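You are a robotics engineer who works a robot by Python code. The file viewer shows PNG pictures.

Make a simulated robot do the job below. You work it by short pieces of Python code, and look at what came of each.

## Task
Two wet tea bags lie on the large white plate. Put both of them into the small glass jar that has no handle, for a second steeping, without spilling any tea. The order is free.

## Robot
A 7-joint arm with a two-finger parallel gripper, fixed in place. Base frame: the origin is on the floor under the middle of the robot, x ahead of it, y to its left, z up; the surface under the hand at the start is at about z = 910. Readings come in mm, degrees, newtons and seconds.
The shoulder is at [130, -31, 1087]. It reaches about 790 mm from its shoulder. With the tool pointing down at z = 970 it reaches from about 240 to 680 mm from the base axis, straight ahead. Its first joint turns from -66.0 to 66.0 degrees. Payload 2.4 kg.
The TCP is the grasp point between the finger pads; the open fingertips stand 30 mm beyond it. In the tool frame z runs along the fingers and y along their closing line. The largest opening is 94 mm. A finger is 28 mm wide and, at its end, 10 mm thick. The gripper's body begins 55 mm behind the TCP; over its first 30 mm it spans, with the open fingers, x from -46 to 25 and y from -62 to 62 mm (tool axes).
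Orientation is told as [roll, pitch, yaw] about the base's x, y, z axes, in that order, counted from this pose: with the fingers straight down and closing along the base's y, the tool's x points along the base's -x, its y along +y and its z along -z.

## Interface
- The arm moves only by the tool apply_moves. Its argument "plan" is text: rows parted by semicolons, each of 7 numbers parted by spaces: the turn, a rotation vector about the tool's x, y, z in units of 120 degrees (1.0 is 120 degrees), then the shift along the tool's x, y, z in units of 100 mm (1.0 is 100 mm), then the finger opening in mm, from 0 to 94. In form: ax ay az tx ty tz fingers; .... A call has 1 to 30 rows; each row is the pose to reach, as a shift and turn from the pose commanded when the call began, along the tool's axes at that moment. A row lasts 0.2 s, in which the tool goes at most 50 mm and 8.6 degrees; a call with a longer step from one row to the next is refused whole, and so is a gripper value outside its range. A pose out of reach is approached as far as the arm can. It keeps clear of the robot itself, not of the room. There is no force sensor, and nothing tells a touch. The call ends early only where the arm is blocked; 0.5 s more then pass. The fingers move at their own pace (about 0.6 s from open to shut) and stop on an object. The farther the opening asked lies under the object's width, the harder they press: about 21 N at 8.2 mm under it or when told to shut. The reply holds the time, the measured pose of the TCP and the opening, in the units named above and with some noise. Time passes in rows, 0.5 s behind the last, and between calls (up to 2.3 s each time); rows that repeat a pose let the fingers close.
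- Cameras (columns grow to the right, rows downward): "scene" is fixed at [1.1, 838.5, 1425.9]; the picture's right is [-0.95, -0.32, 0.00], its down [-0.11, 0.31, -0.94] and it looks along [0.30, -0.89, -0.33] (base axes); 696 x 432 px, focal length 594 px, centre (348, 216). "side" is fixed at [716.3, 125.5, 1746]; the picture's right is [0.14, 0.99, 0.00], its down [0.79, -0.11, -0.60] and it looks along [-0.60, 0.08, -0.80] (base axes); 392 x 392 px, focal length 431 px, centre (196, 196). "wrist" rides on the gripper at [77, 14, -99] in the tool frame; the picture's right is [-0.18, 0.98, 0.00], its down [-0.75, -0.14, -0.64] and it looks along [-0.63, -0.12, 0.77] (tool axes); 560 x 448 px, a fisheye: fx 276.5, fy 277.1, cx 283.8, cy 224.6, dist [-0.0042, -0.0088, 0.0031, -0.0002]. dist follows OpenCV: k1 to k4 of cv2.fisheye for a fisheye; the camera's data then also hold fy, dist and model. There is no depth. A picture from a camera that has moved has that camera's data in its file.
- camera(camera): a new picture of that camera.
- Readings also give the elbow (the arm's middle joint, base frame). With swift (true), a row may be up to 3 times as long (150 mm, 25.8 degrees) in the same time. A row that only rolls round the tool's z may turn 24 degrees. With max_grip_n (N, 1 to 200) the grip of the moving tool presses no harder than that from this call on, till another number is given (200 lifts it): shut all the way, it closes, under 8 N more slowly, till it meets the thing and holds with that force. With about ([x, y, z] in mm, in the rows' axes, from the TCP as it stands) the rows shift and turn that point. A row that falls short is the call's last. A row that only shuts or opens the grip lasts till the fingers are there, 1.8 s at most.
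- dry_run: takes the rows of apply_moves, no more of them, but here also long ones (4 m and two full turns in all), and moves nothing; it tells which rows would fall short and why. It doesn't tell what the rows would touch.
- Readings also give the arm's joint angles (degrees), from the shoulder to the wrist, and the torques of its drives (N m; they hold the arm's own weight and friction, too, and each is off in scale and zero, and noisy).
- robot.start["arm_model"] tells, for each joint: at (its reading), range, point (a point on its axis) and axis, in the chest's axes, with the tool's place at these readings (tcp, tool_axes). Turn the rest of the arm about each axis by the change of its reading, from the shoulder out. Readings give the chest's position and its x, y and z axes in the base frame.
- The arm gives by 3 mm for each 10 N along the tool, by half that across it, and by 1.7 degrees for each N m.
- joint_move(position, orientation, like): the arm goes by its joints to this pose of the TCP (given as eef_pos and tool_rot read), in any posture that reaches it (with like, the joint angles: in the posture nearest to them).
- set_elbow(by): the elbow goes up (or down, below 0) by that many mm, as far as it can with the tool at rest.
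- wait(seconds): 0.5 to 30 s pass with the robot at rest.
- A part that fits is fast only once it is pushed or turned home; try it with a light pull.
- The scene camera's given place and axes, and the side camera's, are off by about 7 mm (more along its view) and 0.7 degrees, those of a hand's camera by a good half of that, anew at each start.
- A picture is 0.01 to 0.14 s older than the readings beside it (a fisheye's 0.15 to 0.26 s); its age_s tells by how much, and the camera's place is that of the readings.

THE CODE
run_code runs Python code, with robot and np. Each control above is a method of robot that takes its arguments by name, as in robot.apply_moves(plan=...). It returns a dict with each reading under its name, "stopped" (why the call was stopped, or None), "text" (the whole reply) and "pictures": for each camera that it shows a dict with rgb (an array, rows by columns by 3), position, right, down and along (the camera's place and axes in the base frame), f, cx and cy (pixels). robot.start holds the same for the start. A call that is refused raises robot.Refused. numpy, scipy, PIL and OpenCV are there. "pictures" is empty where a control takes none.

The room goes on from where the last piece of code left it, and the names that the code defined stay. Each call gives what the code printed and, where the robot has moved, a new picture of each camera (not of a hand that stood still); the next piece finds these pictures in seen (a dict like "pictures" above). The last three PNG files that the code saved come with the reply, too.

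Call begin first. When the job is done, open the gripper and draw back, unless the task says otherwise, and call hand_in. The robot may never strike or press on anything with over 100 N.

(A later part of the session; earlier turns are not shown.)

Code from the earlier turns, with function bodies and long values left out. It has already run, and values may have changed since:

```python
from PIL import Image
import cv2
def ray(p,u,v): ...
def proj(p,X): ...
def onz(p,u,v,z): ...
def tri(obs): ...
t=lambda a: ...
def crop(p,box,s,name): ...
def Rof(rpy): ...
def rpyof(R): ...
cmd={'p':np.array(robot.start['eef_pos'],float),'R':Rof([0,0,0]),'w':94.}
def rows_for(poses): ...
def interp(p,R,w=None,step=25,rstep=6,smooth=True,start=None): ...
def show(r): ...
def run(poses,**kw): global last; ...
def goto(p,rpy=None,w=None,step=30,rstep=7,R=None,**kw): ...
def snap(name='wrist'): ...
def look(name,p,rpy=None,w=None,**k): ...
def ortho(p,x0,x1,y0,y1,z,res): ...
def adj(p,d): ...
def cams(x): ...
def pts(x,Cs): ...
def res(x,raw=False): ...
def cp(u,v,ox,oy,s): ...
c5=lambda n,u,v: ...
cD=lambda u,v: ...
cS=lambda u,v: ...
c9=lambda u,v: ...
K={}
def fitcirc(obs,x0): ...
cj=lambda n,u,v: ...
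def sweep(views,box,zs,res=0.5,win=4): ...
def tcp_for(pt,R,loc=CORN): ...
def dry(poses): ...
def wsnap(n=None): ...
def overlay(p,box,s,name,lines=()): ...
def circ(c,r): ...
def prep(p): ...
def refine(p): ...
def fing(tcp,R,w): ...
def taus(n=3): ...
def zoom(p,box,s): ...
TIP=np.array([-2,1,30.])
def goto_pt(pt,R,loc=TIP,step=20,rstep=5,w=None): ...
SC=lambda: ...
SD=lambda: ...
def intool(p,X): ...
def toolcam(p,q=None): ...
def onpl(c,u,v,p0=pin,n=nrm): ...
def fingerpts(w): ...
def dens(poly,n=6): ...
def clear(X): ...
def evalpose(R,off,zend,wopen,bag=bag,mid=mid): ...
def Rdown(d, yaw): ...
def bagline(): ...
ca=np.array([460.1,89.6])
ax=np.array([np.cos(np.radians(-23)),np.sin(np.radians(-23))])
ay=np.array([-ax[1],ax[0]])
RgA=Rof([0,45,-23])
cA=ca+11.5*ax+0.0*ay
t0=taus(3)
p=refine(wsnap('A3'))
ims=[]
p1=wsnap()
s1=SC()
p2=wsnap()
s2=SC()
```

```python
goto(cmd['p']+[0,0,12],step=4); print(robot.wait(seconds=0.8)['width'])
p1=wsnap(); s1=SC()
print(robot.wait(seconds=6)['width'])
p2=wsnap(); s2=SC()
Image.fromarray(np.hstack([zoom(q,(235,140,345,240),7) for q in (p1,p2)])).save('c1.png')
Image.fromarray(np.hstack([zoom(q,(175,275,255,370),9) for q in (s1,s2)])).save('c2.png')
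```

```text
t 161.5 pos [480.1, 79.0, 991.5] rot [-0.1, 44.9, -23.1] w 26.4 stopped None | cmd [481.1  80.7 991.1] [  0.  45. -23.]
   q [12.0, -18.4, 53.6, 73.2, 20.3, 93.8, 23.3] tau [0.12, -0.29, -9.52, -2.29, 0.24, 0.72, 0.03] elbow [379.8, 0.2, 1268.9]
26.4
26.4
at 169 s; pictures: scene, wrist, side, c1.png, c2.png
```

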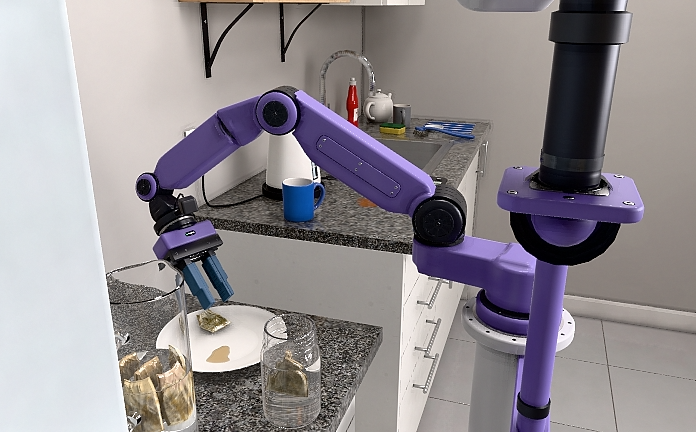

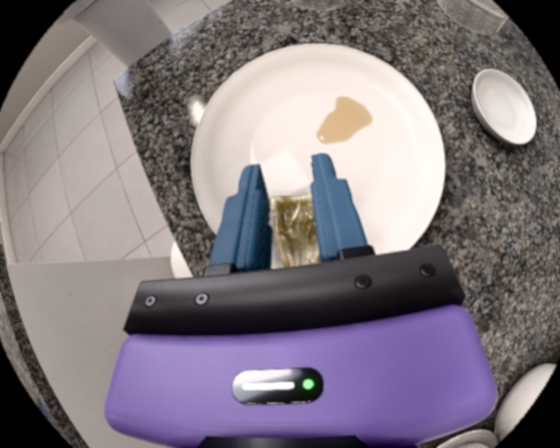

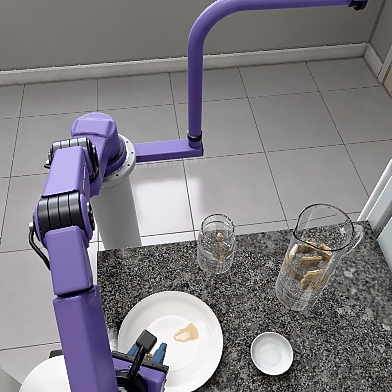

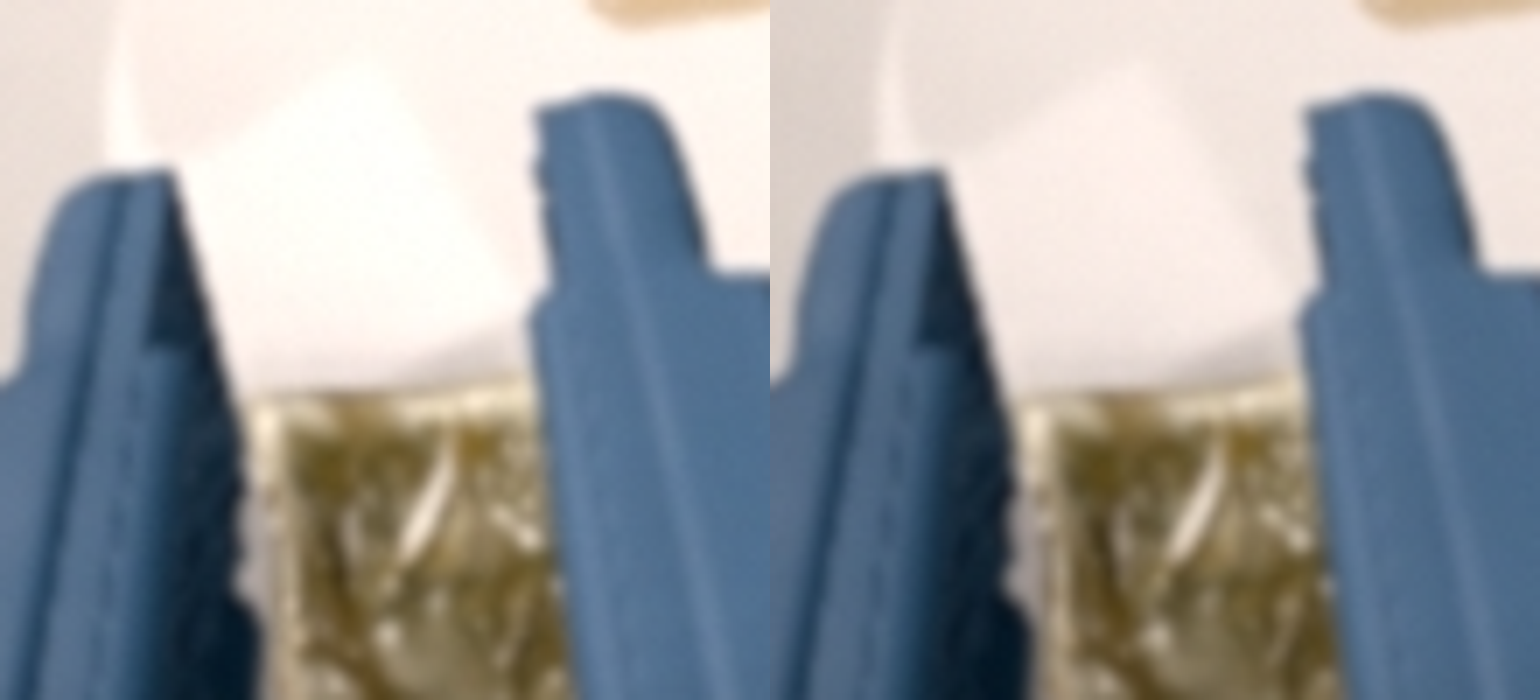

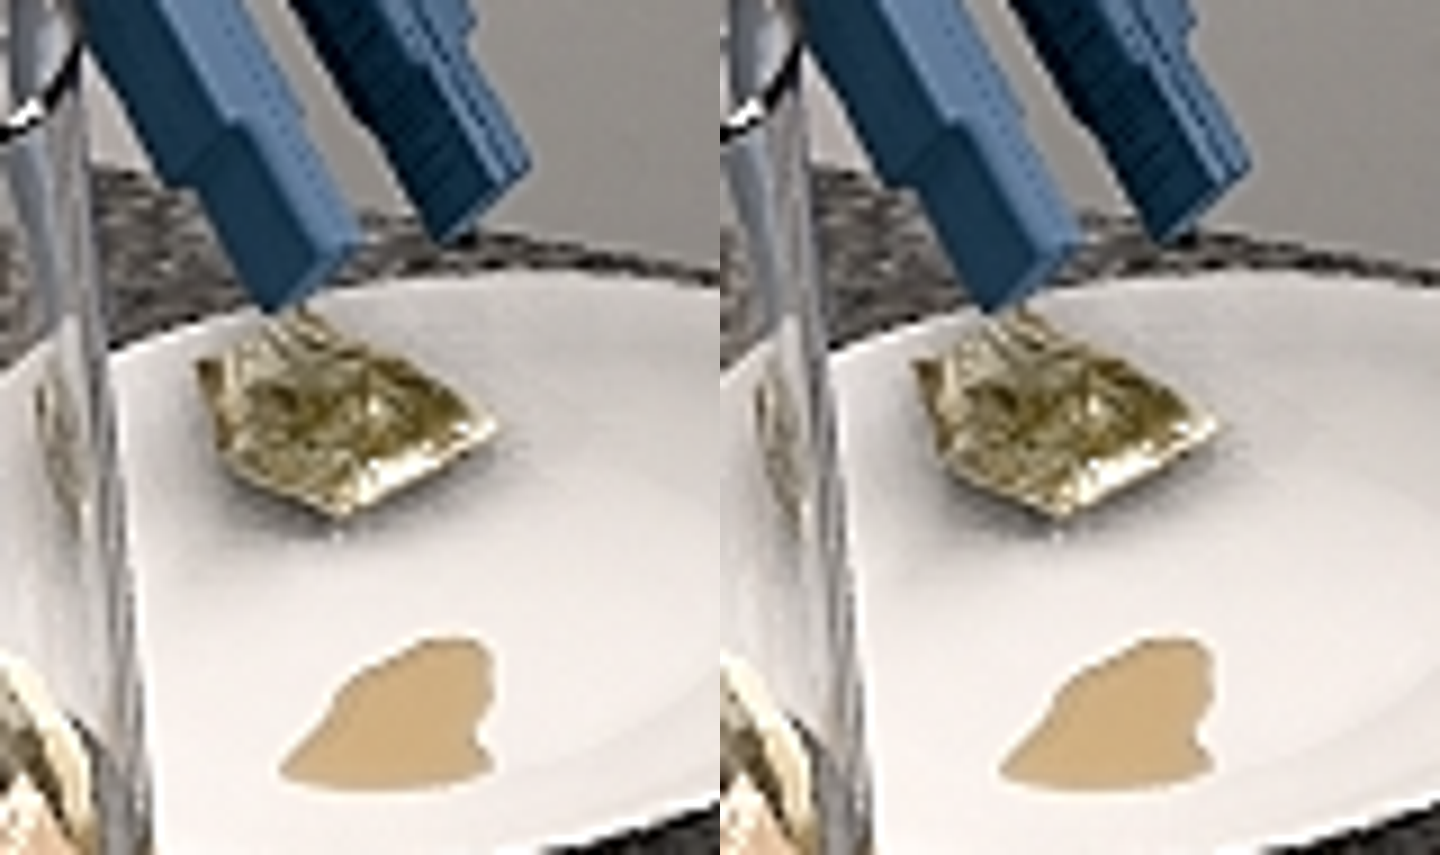

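```python
goto(cmd['p']+[*(28*ax),5],w=60); robot.wait(seconds=0.6); q1=refine(wsnap('A4'))
goto([500,75,1010],[0,0,-23]); robot.wait(seconds=0.6); q2=refine(wsnap('A5'))
goto([490,75,1030],[0,0,40],rstep=8); robot.wait(seconds=0.6); q3=refine(wsnap('A6'))
s2=SC()
crop(q1,(200,110,380,290),5,'c1.png');crop(q2,(200,50,380,230),5,'c2.png');crop(q3,(200,50,380,230),5,'c3.png')
```

```text
t 169.5 pos [506.3, 69.0, 995.5] rot [-0.1, 44.9, -23.1] w 59.9 stopped None | cmd [506.9  69.7 996.1] [  0.  45. -23.]
   q [11.1, -15.6, 58.0, 62.9, 19.3, 99.9, 23.8] tau [0.5, -0.49, -10.15, -2.25, 0.27, 0.61, 0.01] elbow [392.1, -5.8, 1248.5]
refine n 233 d [ 0.8   0.03  0.37  0.16 -0.15  0.03] rms 0.18 tcp [505.98  69.82 996.22] [ -0.24  44.91 -23.24] corner [497.08  74.6  963.89]
t 172.4 pos [500.2, 74.5, 1009.6] rot [0.0, -0.1, -23.0] w 59.9 stopped None | cmd [ 500.   75. 1010.] [ -0.   0. -23.]
   q [15.6, -32.2, 29.0, 101.3, 0.0, 49.5, 39.6] tau [0.26, -0.44, -7.62, -2.99, -0.06, -0.06, 0.05] elbow [288.3, 12.5, 1361.2]
refine n 236 d [ 0.7   0.4  -0.68 -0.07 -0.02  0.02] rms 0.22 tcp [ 499.59   75.37 1010.13] [  0.07  -0.16 -23.01] corner [514.52  70.15 980.17]
t 175.7 pos [490.2, 75.9, 1030.4] rot [0.1, -0.1, 40.1] w 59.9 stopped None | cmd [ 490.   75. 1030.] [ 0.  0. 40.]
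   q [20.7, -39.1, 26.6, 100.5, 0.2, 52.9, -21.8] tau [0.58, -0.47, -7.17, -3.45, -0.06, 0.05, -0.01] elbow [273.9, 0.4, 1369.1]
refine n 214 d [-0.18  0.56 -0.02 -0.12 -0.05 -0.09] rms 0.3 tcp [ 490.87   75.06 1029.92] [ 0.11 -0.24 39.94] corner [502.33  86.03 999.99]
at 176 s; pictures: scene, wrist, side, c1.png, c2.png, c3.png
```

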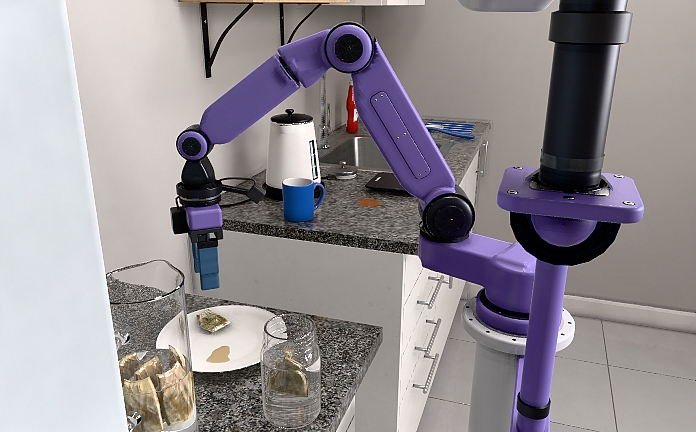

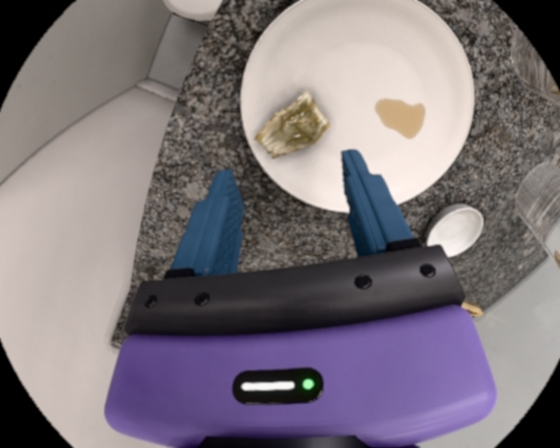

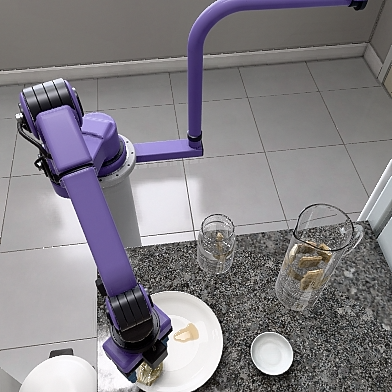

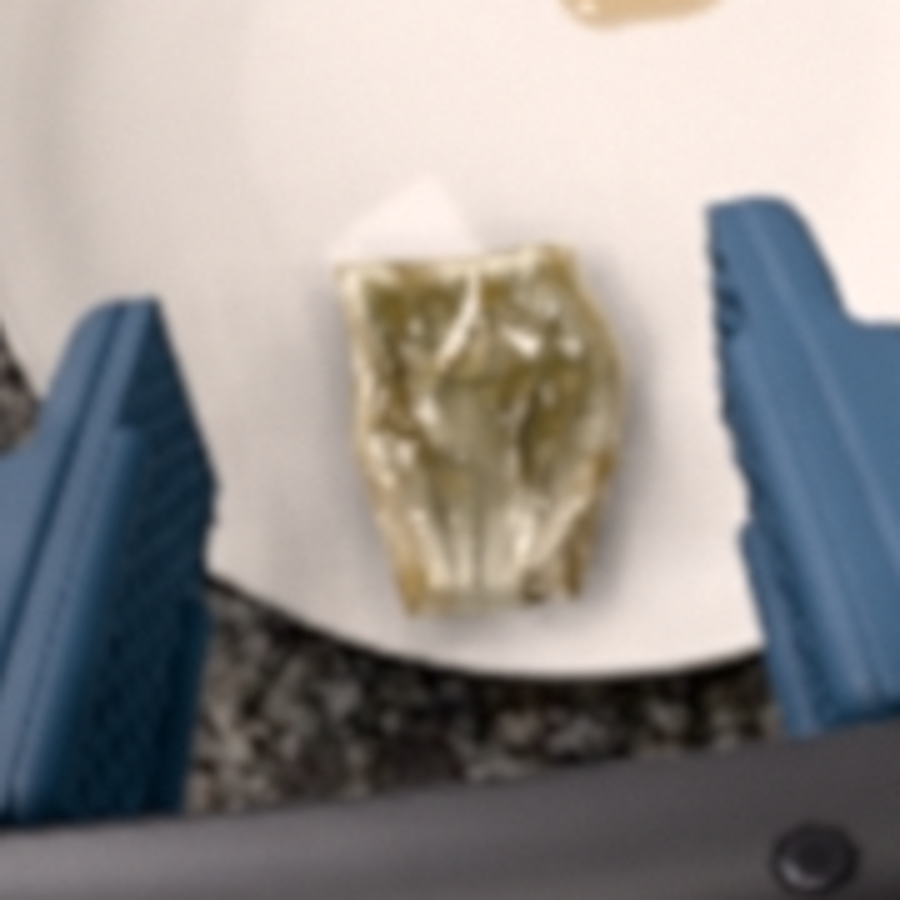

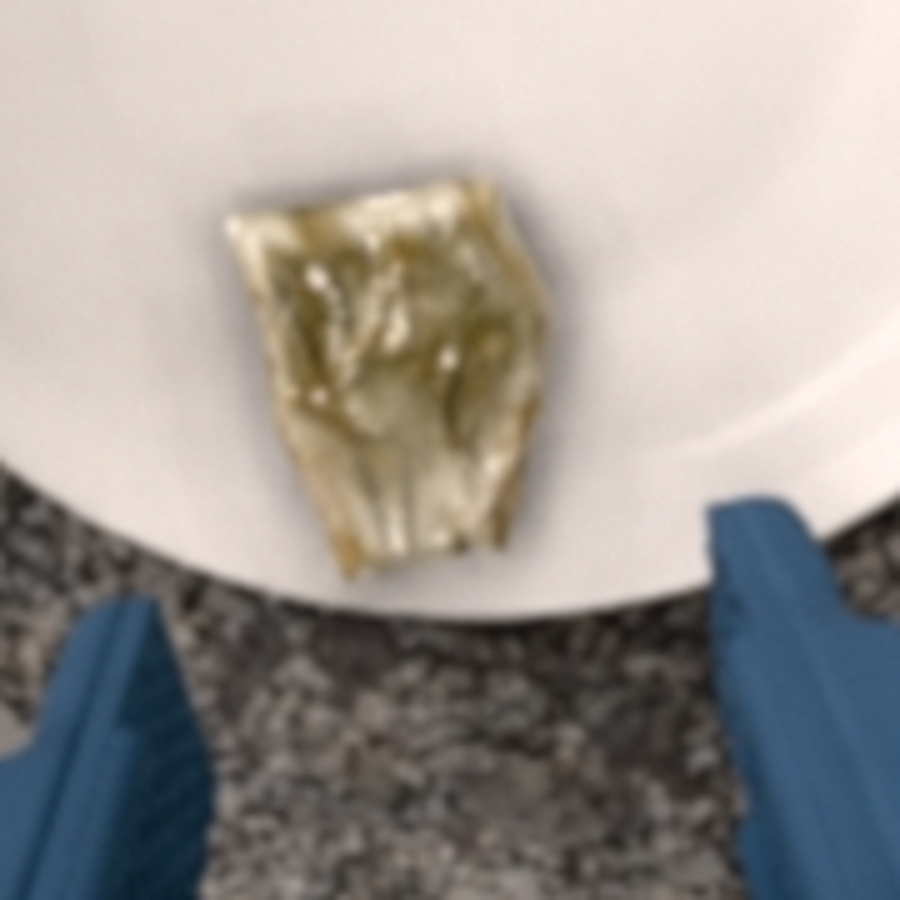

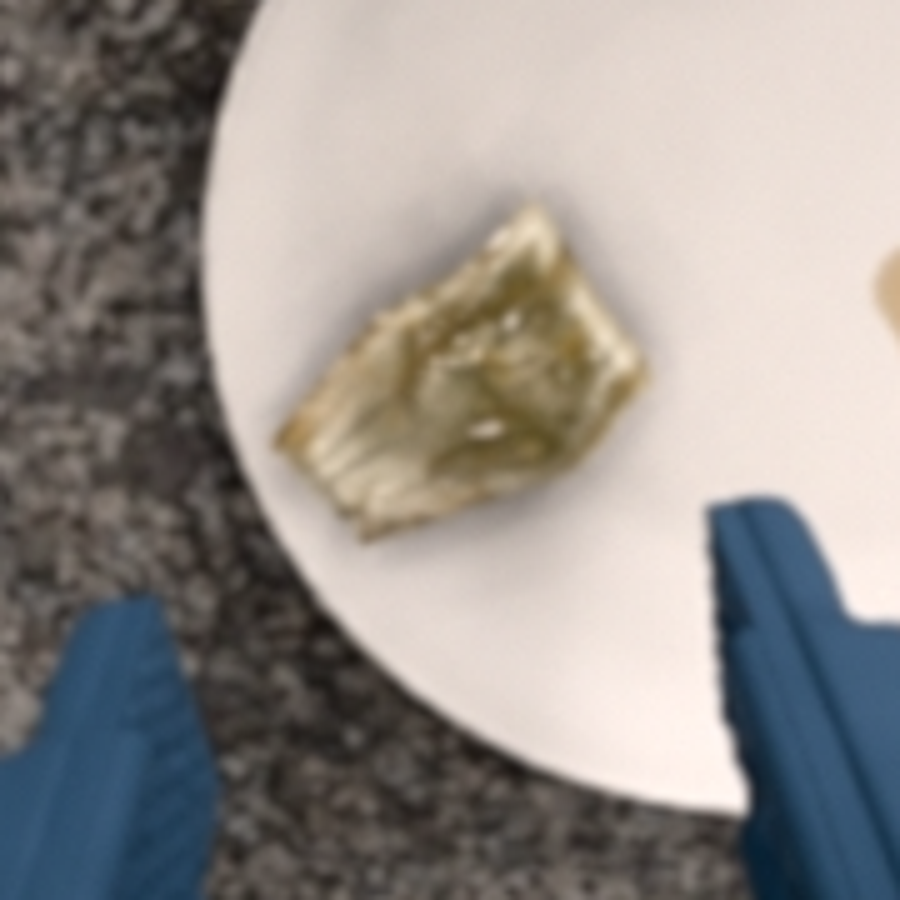

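```python
a1=lambda u,v:(q1,*cp(u,v,200,110,5));a2=lambda u,v:(q2,*cp(u,v,200,50,5));a3=lambda u,v:(q3,*cp(u,v,200,50,5))
cor={'A1':[a1(332,265),a2(224,220),a3(535,203)],'A2':[a1(573,246),a2(494,180),a3(652,372)],'A3':[a1(580,602),a2(503,552),a3(364,546)],'A4':[a1(410,615),a2(347,580),a3(273,443)],
'eR':[a1(624,365),a2(552,315),a3(580,465)],'eR2':[a1(615,465),a2(535,408),a3(490,495)],'eL':[a1(360,455),a2(277,405),a3(385,312)]}
K2={}
for k,o in cor.items():
    K2[k],e=tri(o);print(k,K2[k],e,'r',np.hypot(*(K2[k][:2]-[440.5,121.3])).round(1))
box=(445,525,35,120)
H,sc=sweep([q1,q2,q3],box,np.arange(910,942,0.5))
print('     '+' '.join(f'{y:3d}' for y in range(45,115,5)))
for xx in range(450,520,4):
    print(xx,' ',' '.join((f'{H[(xx-445)*2,(y-35)*2]-900:3.0f}' if sc[(xx-445)*2,(y-35)*2]<0.3 else '  .') for y in range(45,115,5)))
def grid(p,box,z,name):
    im=ortho(p,*box,z,0.1)[0].copy()
    for xx in range(int(np.ceil(box[0]/10))*10,box[1],10): cv2.line(im,(0,(xx-box[0])*10),(im.shape[1],(xx-box[0])*10),(0,0,255),1);cv2.putText(im,str(xx),(0,(xx-box[0])*10),0,0.5,(0,0,255))
    for y in range(int(np.ceil(box[2]/10))*10,box[3],10): cv2.line(im,((y-box[2])*10,0),((y-box[2])*10,im.shape[0]),(0,0,255),1);cv2.putText(im,str(y),((y-box[2])*10,12),0,0.5,(0,0,255))
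    Image.fromarray(im).save(name)
grid(q1,box,925,'c1.png')
```

```text
A1 [453.3  71.3 925.6] [0.2, 0.4, 0.4] r 51.6
A2 [469.6 104.6 919.9] [0.4, 0.6, 0.6] r 33.6
A3 [517.5  76.6 929.3] [0.5, 0.6, 0.4] r 89.0
A4 [506.9  54.8 932. ] [0.2, 0.4, 0.4] r 94.0
eR [490.  101.5 923.2] [0.5, 1.0, 1.5] r 53.3
eR2 [502.2  91.9 922.2] [0.5, 0.7, 0.8] r 68.3
eL [481.   60.3 923.8] [0.5, 0.5, 0.6] r 73.2
      45  50  55  60  65  70  75  80  85  90  95 100 105 110
450    12  28  42  16  23  22  22  20  20  14  11  11  10  10
454    10  32  36  35  23  12  23  22  22  20  16  14  10  10
458    10  32  32  31  24  26  26  23  22  19  18  18  20  21
462    14  10  18  28  28  29  28  24  23  22  20  20  20  21
466    17  40  32  28  27  29  30   .  26  26  24  22  21  21
470    14  18  21  26  27  30  30  29  28  26  26  24  22  22
474    24  28  26  27  28  30  30  30  28  27  26  25  24  22
478    24  26  27  28  30  30  30  30  29  28  27  25  24  22
482    36  26  27  28  32  32  32  32   .  26  26  24  24  22
486    34  27  28  28  32  33  32  30   .  26  25  24  24  22
490    32  27  28  28  31  32  32  29   .  28  25  24  24  21
494    31  27  28  28  31  32  30  28  28  26  24  22  22  16
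498    31  29  29  30  31  30  30  28  26  24  24  22  22  12
502    31  31  30  31  31  30  29  28  26  24  23  22  22  24
506    31  32  32  32  32  30  28  28  26  24  24  22  14  22
510    30  32  32  31  30  30  29  28  27  26  24  24  22  20
514    30  32  31  30  30  29  29  28  27  26  24  19  18   .
518    28  30  31  30  30  30  29  28  28  24  17  14  16   .
at 176 s; pictures: c1.png
```

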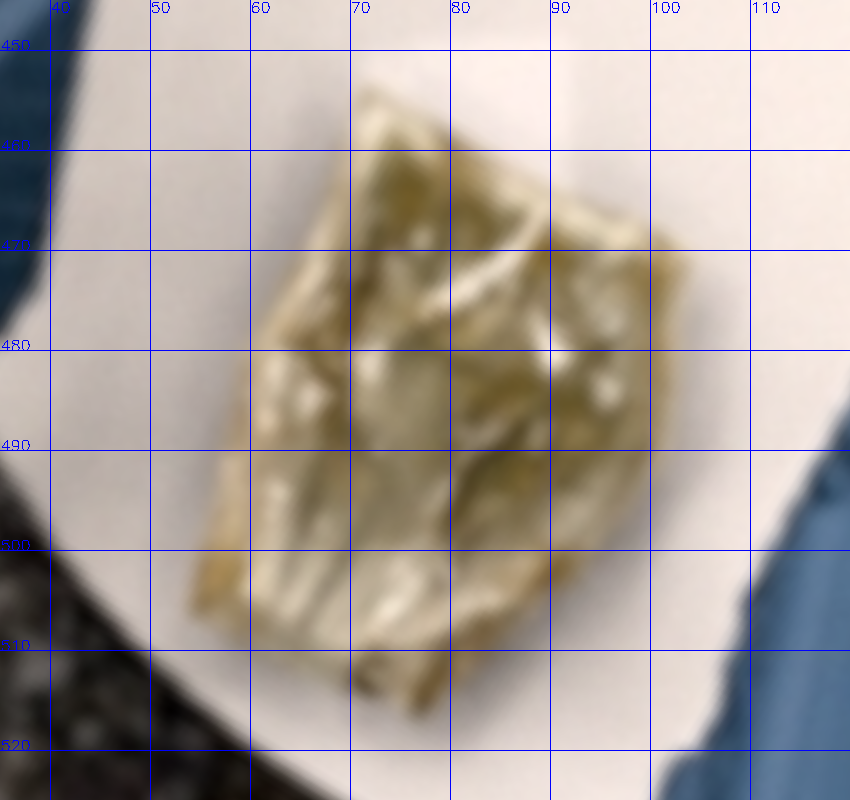

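```python
for yaw in (-30,-50,-70):
  for pit in (60,75):
    Rj=Rof([0,pit,yaw]); pj=tcp_for([272.7,234.5,1058],Rj,TIP)
    print(yaw,pit,end=' ')
    dry([(np.array([460,100,1000]),Rof([0,-10,0]),50),(tcp_for([440,110,980],Rj,TIP),Rj,50),(tcp_for([410,150,1110],Rj,TIP),Rj,50),(pj+[0,0,50],Rj,50),(pj,Rj,50)])
ca=np.array([486.8,77.6]);ya=-23.7;ax=np.array([np.cos(np.radians(ya)),np.sin(np.radians(ya))]);ay=np.array([-ax[1],ax[0]])
Rv=Rof([-5,0,ya]); print('tool y',Rv[:,1])
cA=ca-13*ax+1.5*ay
goto(tcp_for([*cA,975],Rv,TIP),R=Rv,w=46,rstep=8)
goto(tcp_for([*cA,938],Rv,TIP),R=Rv,step=15); t0=taus(2)
p=refine(wsnap('A7'))
overlay(p,(160,80,420,300),5,'c1.png',[([K2[i] for i in ['A1','A2','eR','eR2','A3','A4','eL','A1']],(0,255,0))]+fing(tcp_for([*cA,918],Rv,TIP),Rv,46))
```

```text
-30 60 every row is in reach
-30 75 would fall short: row 3 (row 3: joint 6 at its end (1 is at the shoulder); short by 124.0 mm and 0.0 degrees; another posture of the arm reaches the last pose)
-50 60 every row is in reach
-50 75 every row is in reach
-70 60 every row is in reach
-70 75 every row is in reach
tool y [ 0.4   0.91 -0.09]
t 179.2 pos [474.3, 86.0, 1005.3] rot [-4.9, 0.1, -23.8] w 45.1 stopped None | cmd [ 474.3   86.5 1005. ] [ -5.    0.  -23.7]
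   q [11.1, -31.2, 27.4, 105.6, -4.6, 50.5, 47.0] tau [0.19, -0.02, -7.17, -2.75, -0.11, 0.05, 0.06] elbow [277.9, 26.9, 1367.1]
t 180.8 pos [475.7, 87.2, 967.3] rot [-5.0, 0.1, -23.8] w 48.2 stopped None | cmd [474.3  86.5 968. ] [ -5.    0.  -23.7]
   q [13.8, -34.8, 32.7, 106.2, -5.1, 44.6, 48.5] tau [0.41, -0.35, -7.61, -2.37, -0.12, -0.03, 0.05] elbow [296.7, 32.1, 1351.0]
refine n 89 d [ 1.01 -0.16 -0.56 -0.12 -0.06  0.03] rms 0.23 tcp [474.19  87.18 968.26] [ -5.    -0.1  -23.88] corner [487.94  79.33 938.32]
at 182 s; pictures: scene, wrist, side, c1.png
```

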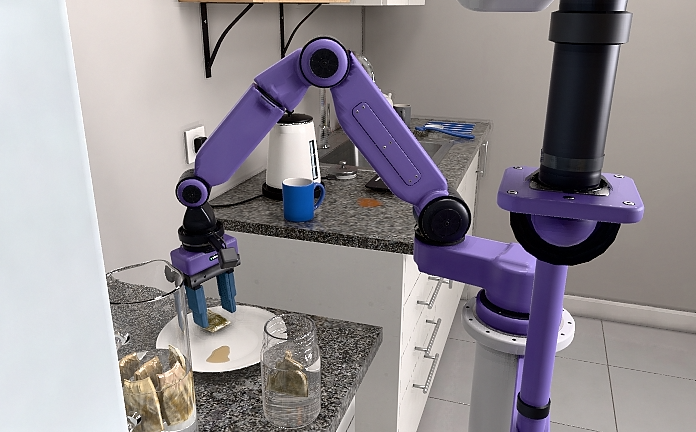

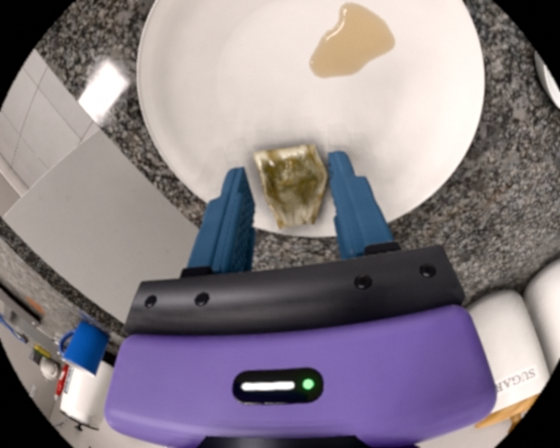

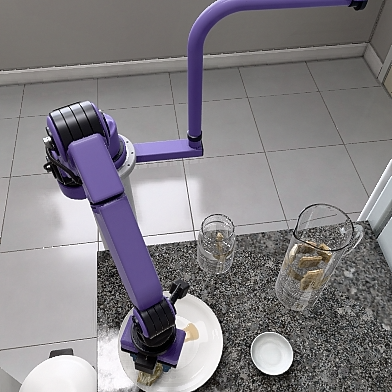

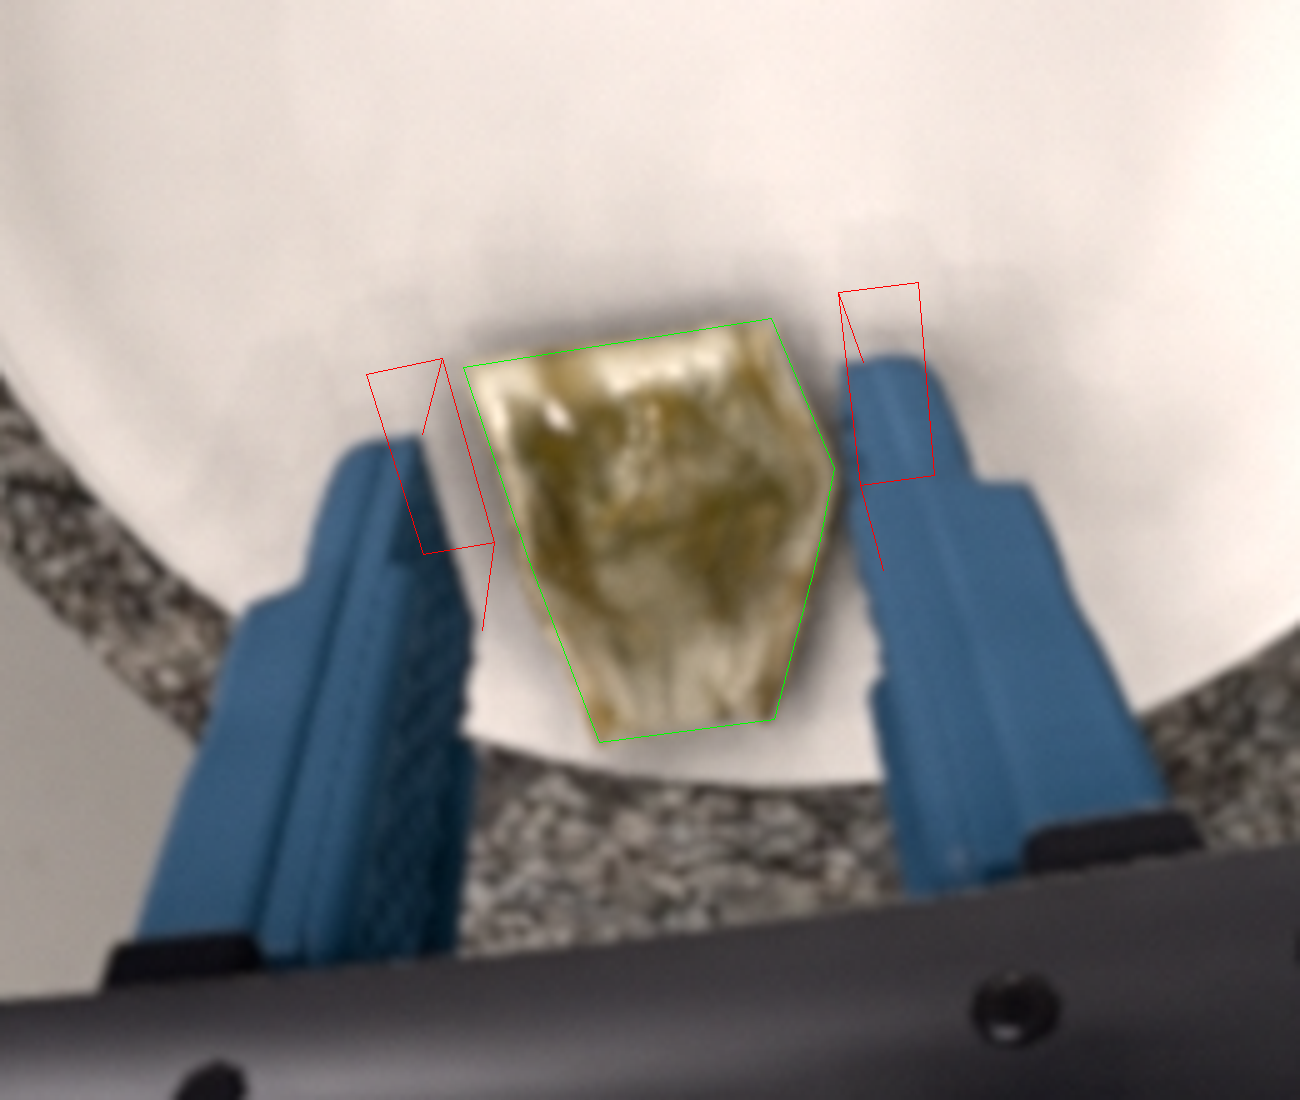

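```python
def hold(w,n=1,**k):
    r=robot.apply_moves(plan=rows_for([(cmd['p'],cmd['R'],w)]*n),**k);cmd['w']=w;return r['width']
print([robot.wait(seconds=0.5)['width'] for _ in range(2)])
print('same',[hold(46) for _ in range(4)])
print('56',[hold(56) for _ in range(4)])
print('46',[hold(46) for _ in range(6)])
print('56',[hold(56) for _ in range(3)])
print('46 @200',[hold(46,max_grip_n=200) for _ in range(5)])
```

```text
[45.0, 45.0]
same [45.0, 45.0, 45.0, 45.0]
56 [56.1, 56.1, 56.1, 56.1]
46 [44.4, 44.4, 49.6, 48.4, 43.7, 48.9]
56 [55.8, 55.8, 55.8]
46 @200 [45.8, 45.8, 45.8, 45.8, 45.8]
at 193 s; pictures: scene, wrist, side
```

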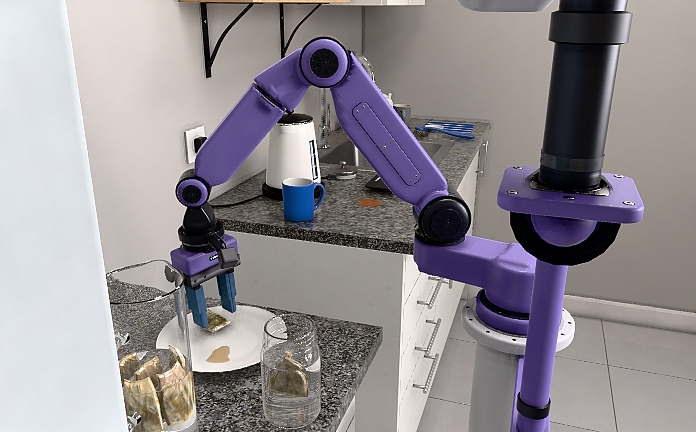

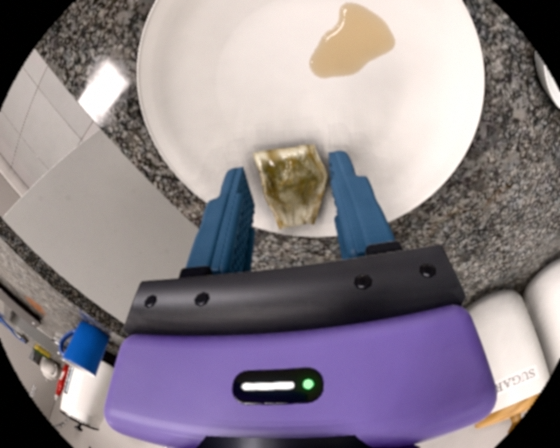

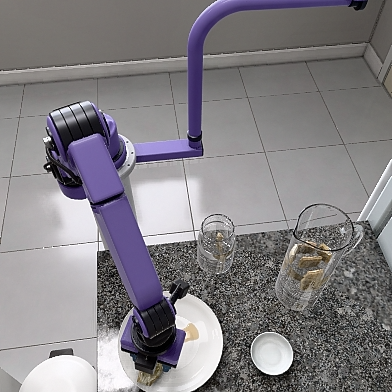

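```python
cA=ca-13*ax+1.2*ay
goto(tcp_for([*cA,926],Rv,TIP),R=Rv,step=8); t0=taus(3)
for z in (922,920.5,919,918,917):
    goto(tcp_for([*cA,z],Rv,TIP),R=Rv,step=5); t1=taus(2); print(z,t1-t0)
    if abs(t1[2]-t0[2])>0.45 or abs(t1[3]-t0[3])>0.4 or abs(t1[4]-t0[4])>0.1: print('touch');break
p=refine(wsnap('A8'))
overlay(p,(160,80,420,300),5,'c1.png',[([K2[i] for i in ['A1','A2','eR','eR2','A3','A4','eL','A1']],(0,255,0))]+fing(p['pt'],p['Rt'],46))
```

```text
t 194.2 pos [473.6, 86.6, 956.3] rot [-5.0, 0.1, -23.8] w 45.8 stopped None | cmd [474.2  86.2 956. ] [ -5.    0.  -23.7]
   q [13.9, -34.8, 34.4, 106.7, -5.3, 42.6, 48.7] tau [0.28, 0.07, -7.52, -2.78, -0.09, -0.01, 0.01] elbow [304.8, 32.3, 1345.5]
t 196.4 pos [474.8, 85.8, 951.5] rot [-5.0, 0.1, -23.8] w 45.8 stopped None | cmd [474.2  86.2 952. ] [ -5.    0.  -23.7]
   q [13.9, -34.8, 34.8, 107.0, -5.4, 41.8, 48.8] tau [0.32, -0.26, -7.5, -2.13, -0.1, -0.06, 0.05] elbow [307.1, 33.9, 1345.9]
922 [ 0.14 -0.05  0.07 -0.   -0.01  0.01  0.01]
t 197.7 pos [473.9, 85.4, 950.4] rot [-5.0, 0.0, -23.8] w 45.8 stopped None | cmd [474.2  86.2 950.5] [ -5.    0.  -23.7]
   q [13.9, -34.8, 34.9, 107.0, -5.4, 41.6, 48.8] tau [0.16, -0.16, -7.49, -2.2, -0.09, -0.01, 0.05] elbow [307.1, 33.9, 1345.9]
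920.5 [ 0.1  -0.02  0.03  0.15 -0.01 -0.02  0.01]
t 199.2 pos [474.4, 84.8, 949.5] rot [-5.0, 0.0, -23.8] w 45.8 stopped None | cmd [474.2  86.2 949. ] [ -5.    0.  -23.7]
   q [14.0, -34.8, 35.2, 107.1, -5.4, 41.3, 48.7] tau [0.29, 0.07, -7.46, -2.21, -0.19, 0.02, 0.06] elbow [307.7, 33.7, 1342.7]
919 [ 0.15  0.07  0.2   0.33 -0.03  0.05  0.01]
t 200.5 pos [474.3, 84.8, 949.4] rot [-5.0, 0.0, -23.8] w 45.8 stopped None | cmd [474.2  86.2 948. ] [ -5.    0.  -23.7]
   q [14.0, -34.8, 35.2, 107.1, -5.5, 41.3, 48.8] tau [0.07, 0.12, -6.16, -2.24, -0.15, 0.02, 0.06] elbow [307.7, 33.7, 1342.7]
918 [-0.92 -0.7   1.08  0.58  0.28 -0.09  0.05]
touch
refine n 49 d [ 0.14 -0.73  0.58  0.07 -0.1  -0.1 ] rms 0.22 tcp [473.76  85.11 949.28] [ -5.21  -0.26 -23.91] corner [487.54  77.11 919.38]
at 202 s; pictures: scene, wrist, side, c1.png
```

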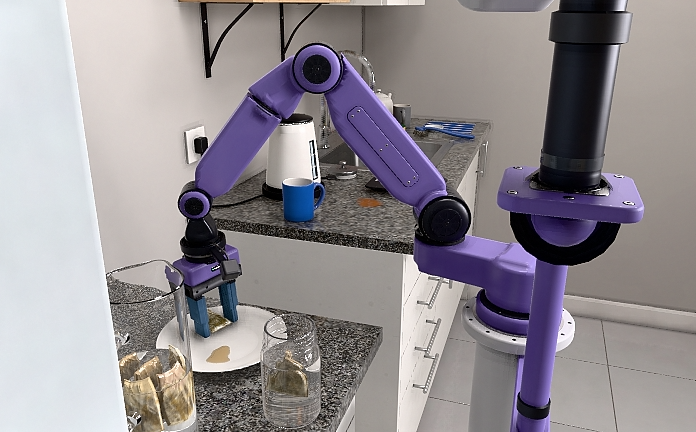

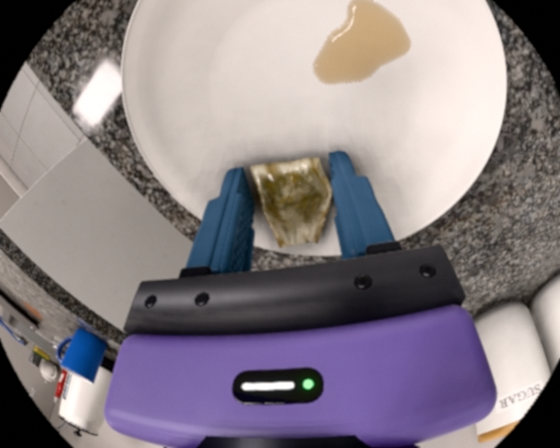

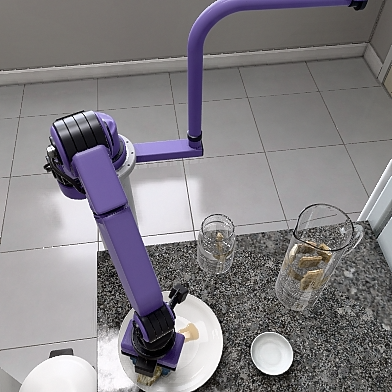

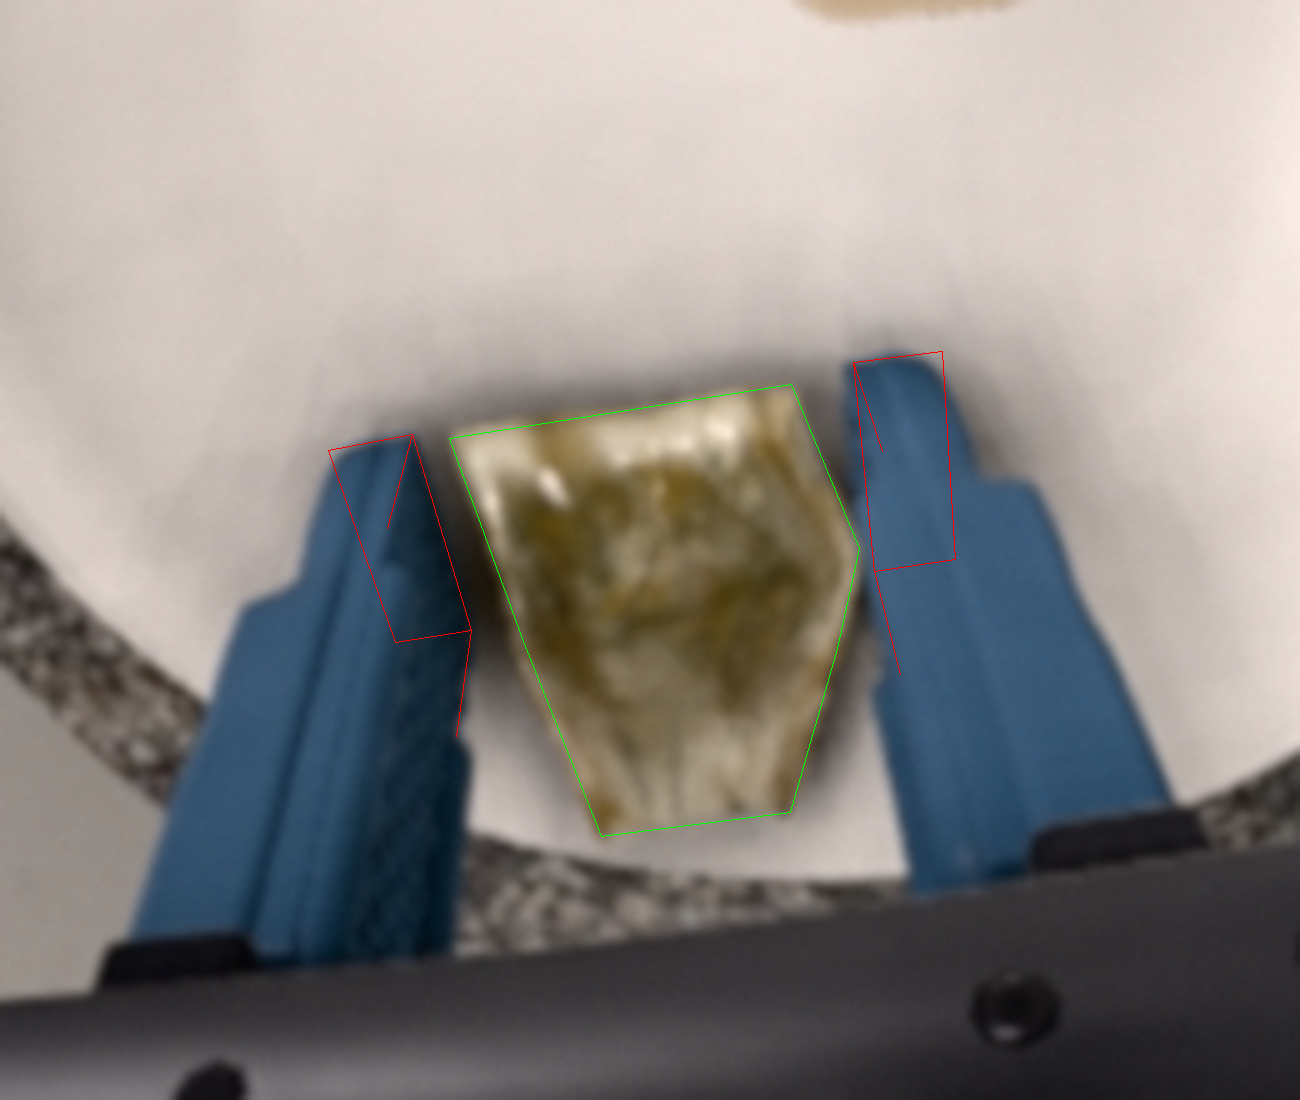

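```python
goto(tcp_for([*cA,919.8],Rv,TIP),R=Rv,step=5)
print(hold(39,2),hold(33,2))
Rf=Rof([0,0,-8])
goto_pt([452,99,918.5],Rf,step=5,rstep=3); robot.wait(seconds=0.6)
p=refine(wsnap('A9')); s=SC()
crop(p,(200,110,380,290),5,'c1.png');crop(s,(170,290,270,375),9,'c2.png')
```

```text
t 202.0 pos [473.9, 85.4, 949.9] rot [-5.1, -0.1, -23.8] w 45.6 stopped None | cmd [474.2  86.2 949.8] [ -5.    0.  -23.7]
   q [13.9, -34.8, 35.1, 107.0, -5.5, 41.5, 48.9] tau [0.55, -0.28, -7.83, -2.25, 0.01, 0.07, -0.02] elbow [307.7, 33.7, 1342.7]
38.9 32.9
t 205.9 pos [448.8, 97.6, 948.0] rot [0.2, -0.2, -8.1] w 32.9 stopped None | cmd [449.9  98.3 948.5] [ 0.  0. -8.]
   q [16.6, -39.4, 31.6, 114.4, 0.0, 33.7, 30.9] tau [0.21, -0.37, -7.28, -2.08, 0.02, 0.0, 0.04] elbow [288.6, 32.4, 1352.8]
refine n 56 d [ 0.31  1.07 -0.69 -0.03 -0.06 -0.07] rms 0.33 tcp [448.99  97.51 948.08] [ 0.12 -0.18 -8.13] corner [464.78  96.32 918.13]
at 207 s; pictures: scene, wrist, side, c1.png, c2.png
```

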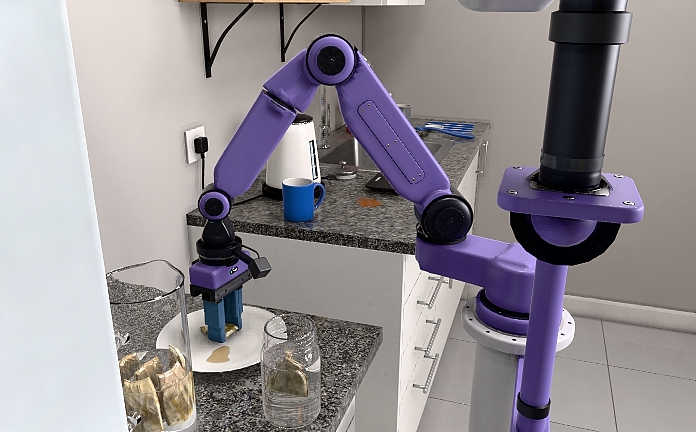

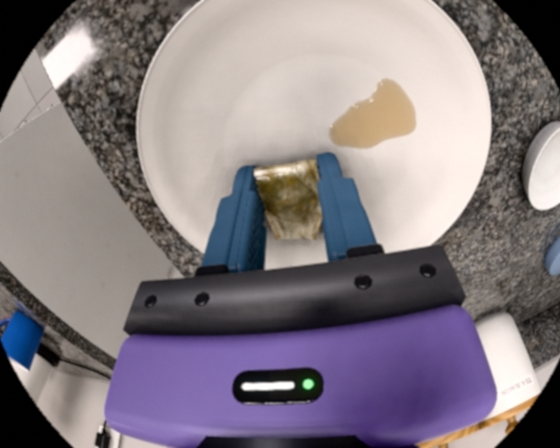

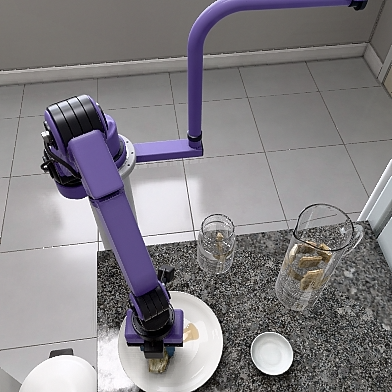

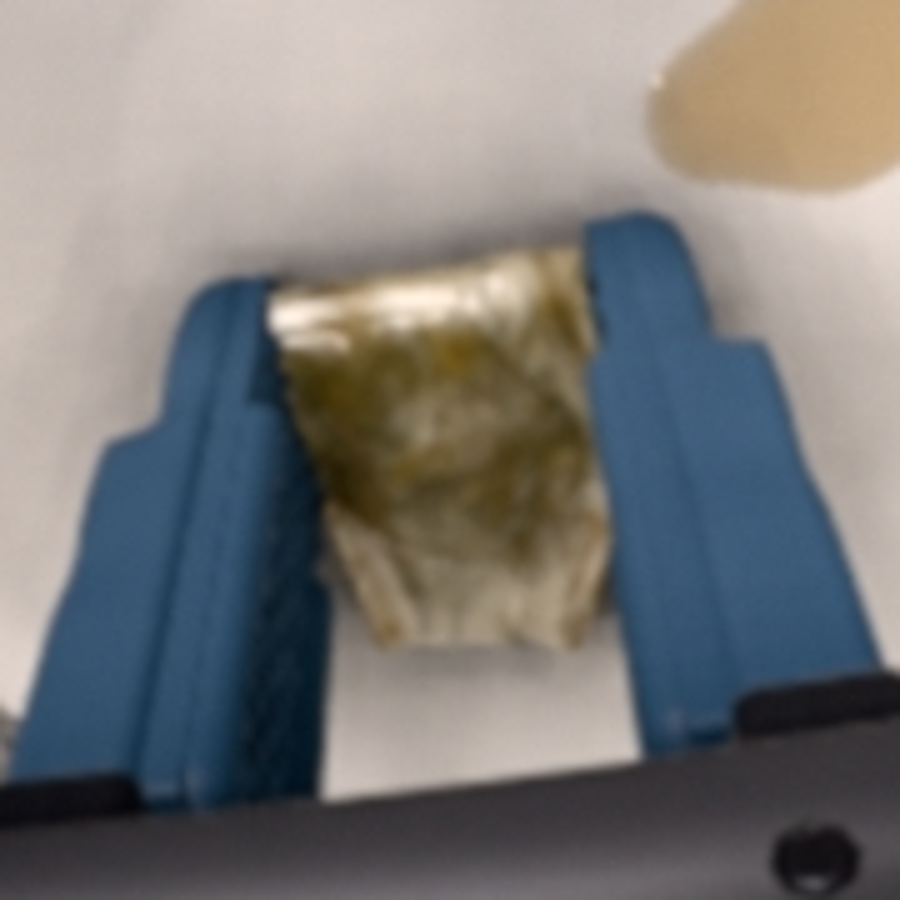

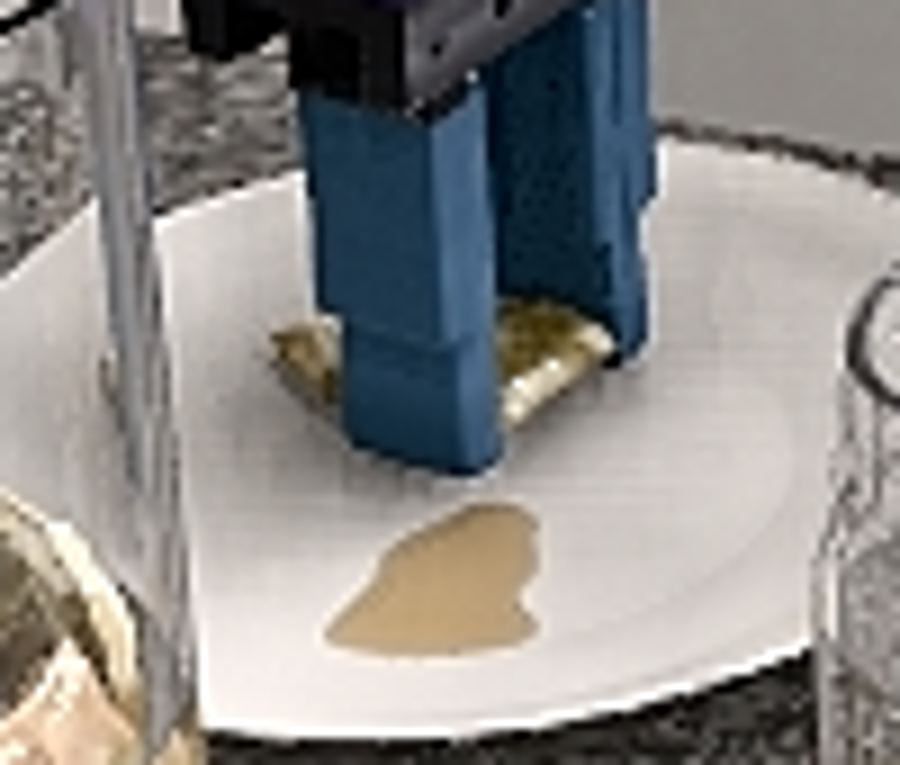

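```python
print(hold(43,2))
ya=-8;ax=np.array([np.cos(np.radians(ya)),np.sin(np.radians(ya))]);ay=np.array([-ax[1],ax[0]])
Rf=Rof([0,-5,ya]); cA=np.array([452,99])+5*ax+0.5*ay
goto_pt([*cA,919],Rf,step=5,rstep=3); t0=taus(3)
for z in (917.5,916.5,915.5,914.7,914):
    goto(tcp_for([*cA,z],Rf,TIP),R=Rf,step=5); t1=taus(2); print(z,t1-t0)
    if abs(t1[2]-t0[2])>0.45 or abs(t1[3]-t0[3])>0.4 or abs(t1[4]-t0[4])>0.1: print('touch');break
p=refine(wsnap('A10')); s=SC()
crop(p,(200,110,380,290),5,'c1.png');crop(s,(170,290,270,375),9,'c2.png')
```

```text
42.7
t 208.5 pos [452.2, 98.2, 948.6] rot [-0.1, -5.2, -8.2] w 42.7 stopped None | cmd [452.3  98.5 948.7] [-0. -5. -8.]
   q [15.9, -40.2, 30.2, 117.5, -5.9, 28.1, 37.5] tau [0.08, -0.49, -7.18, -2.08, -0.16, -0.15, 0.06] elbow [285.4, 32.0, 1358.1]
t 210.6 pos [452.1, 96.4, 949.2] rot [0.0, -5.2, -8.2] w 43.2 stopped None | cmd [452.3  98.5 947.2] [-0. -5. -8.]
   q [16.0, -40.1, 30.3, 117.5, -5.8, 28.0, 37.3] tau [0.54, -0.04, -6.47, -2.24, -0.1, -0.21, 0.03] elbow [282.3, 34.2, 1359.0]
917.5 [ 0.12 -0.02  0.16 -0.08 -0.04 -0.05  0.01]
t 211.8 pos [452.2, 96.4, 949.2] rot [0.0, -5.2, -8.2] w 42.8 stopped None | cmd [452.3  98.5 946.2] [ 0. -5. -8.]
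   q [16.0, -40.1, 30.3, 117.5, -5.8, 28.0, 37.3] tau [0.35, -0.17, -5.69, -1.71, 0.01, -0.27, -0.03] elbow [282.3, 34.2, 1359.0]
916.5 [-0.12  0.02  0.96  0.3   0.02 -0.05  0.01]
touch
refine n 58 d [ 0.92  0.29 -0.87 -0.24 -0.03 -0.  ] rms 0.24 tcp [452.03  97.9  947.48] [-0.09 -5.18 -8.18] corner [470.32  96.23 919.02]
at 213 s; pictures: scene, wrist, side, c1.png, c2.png
```

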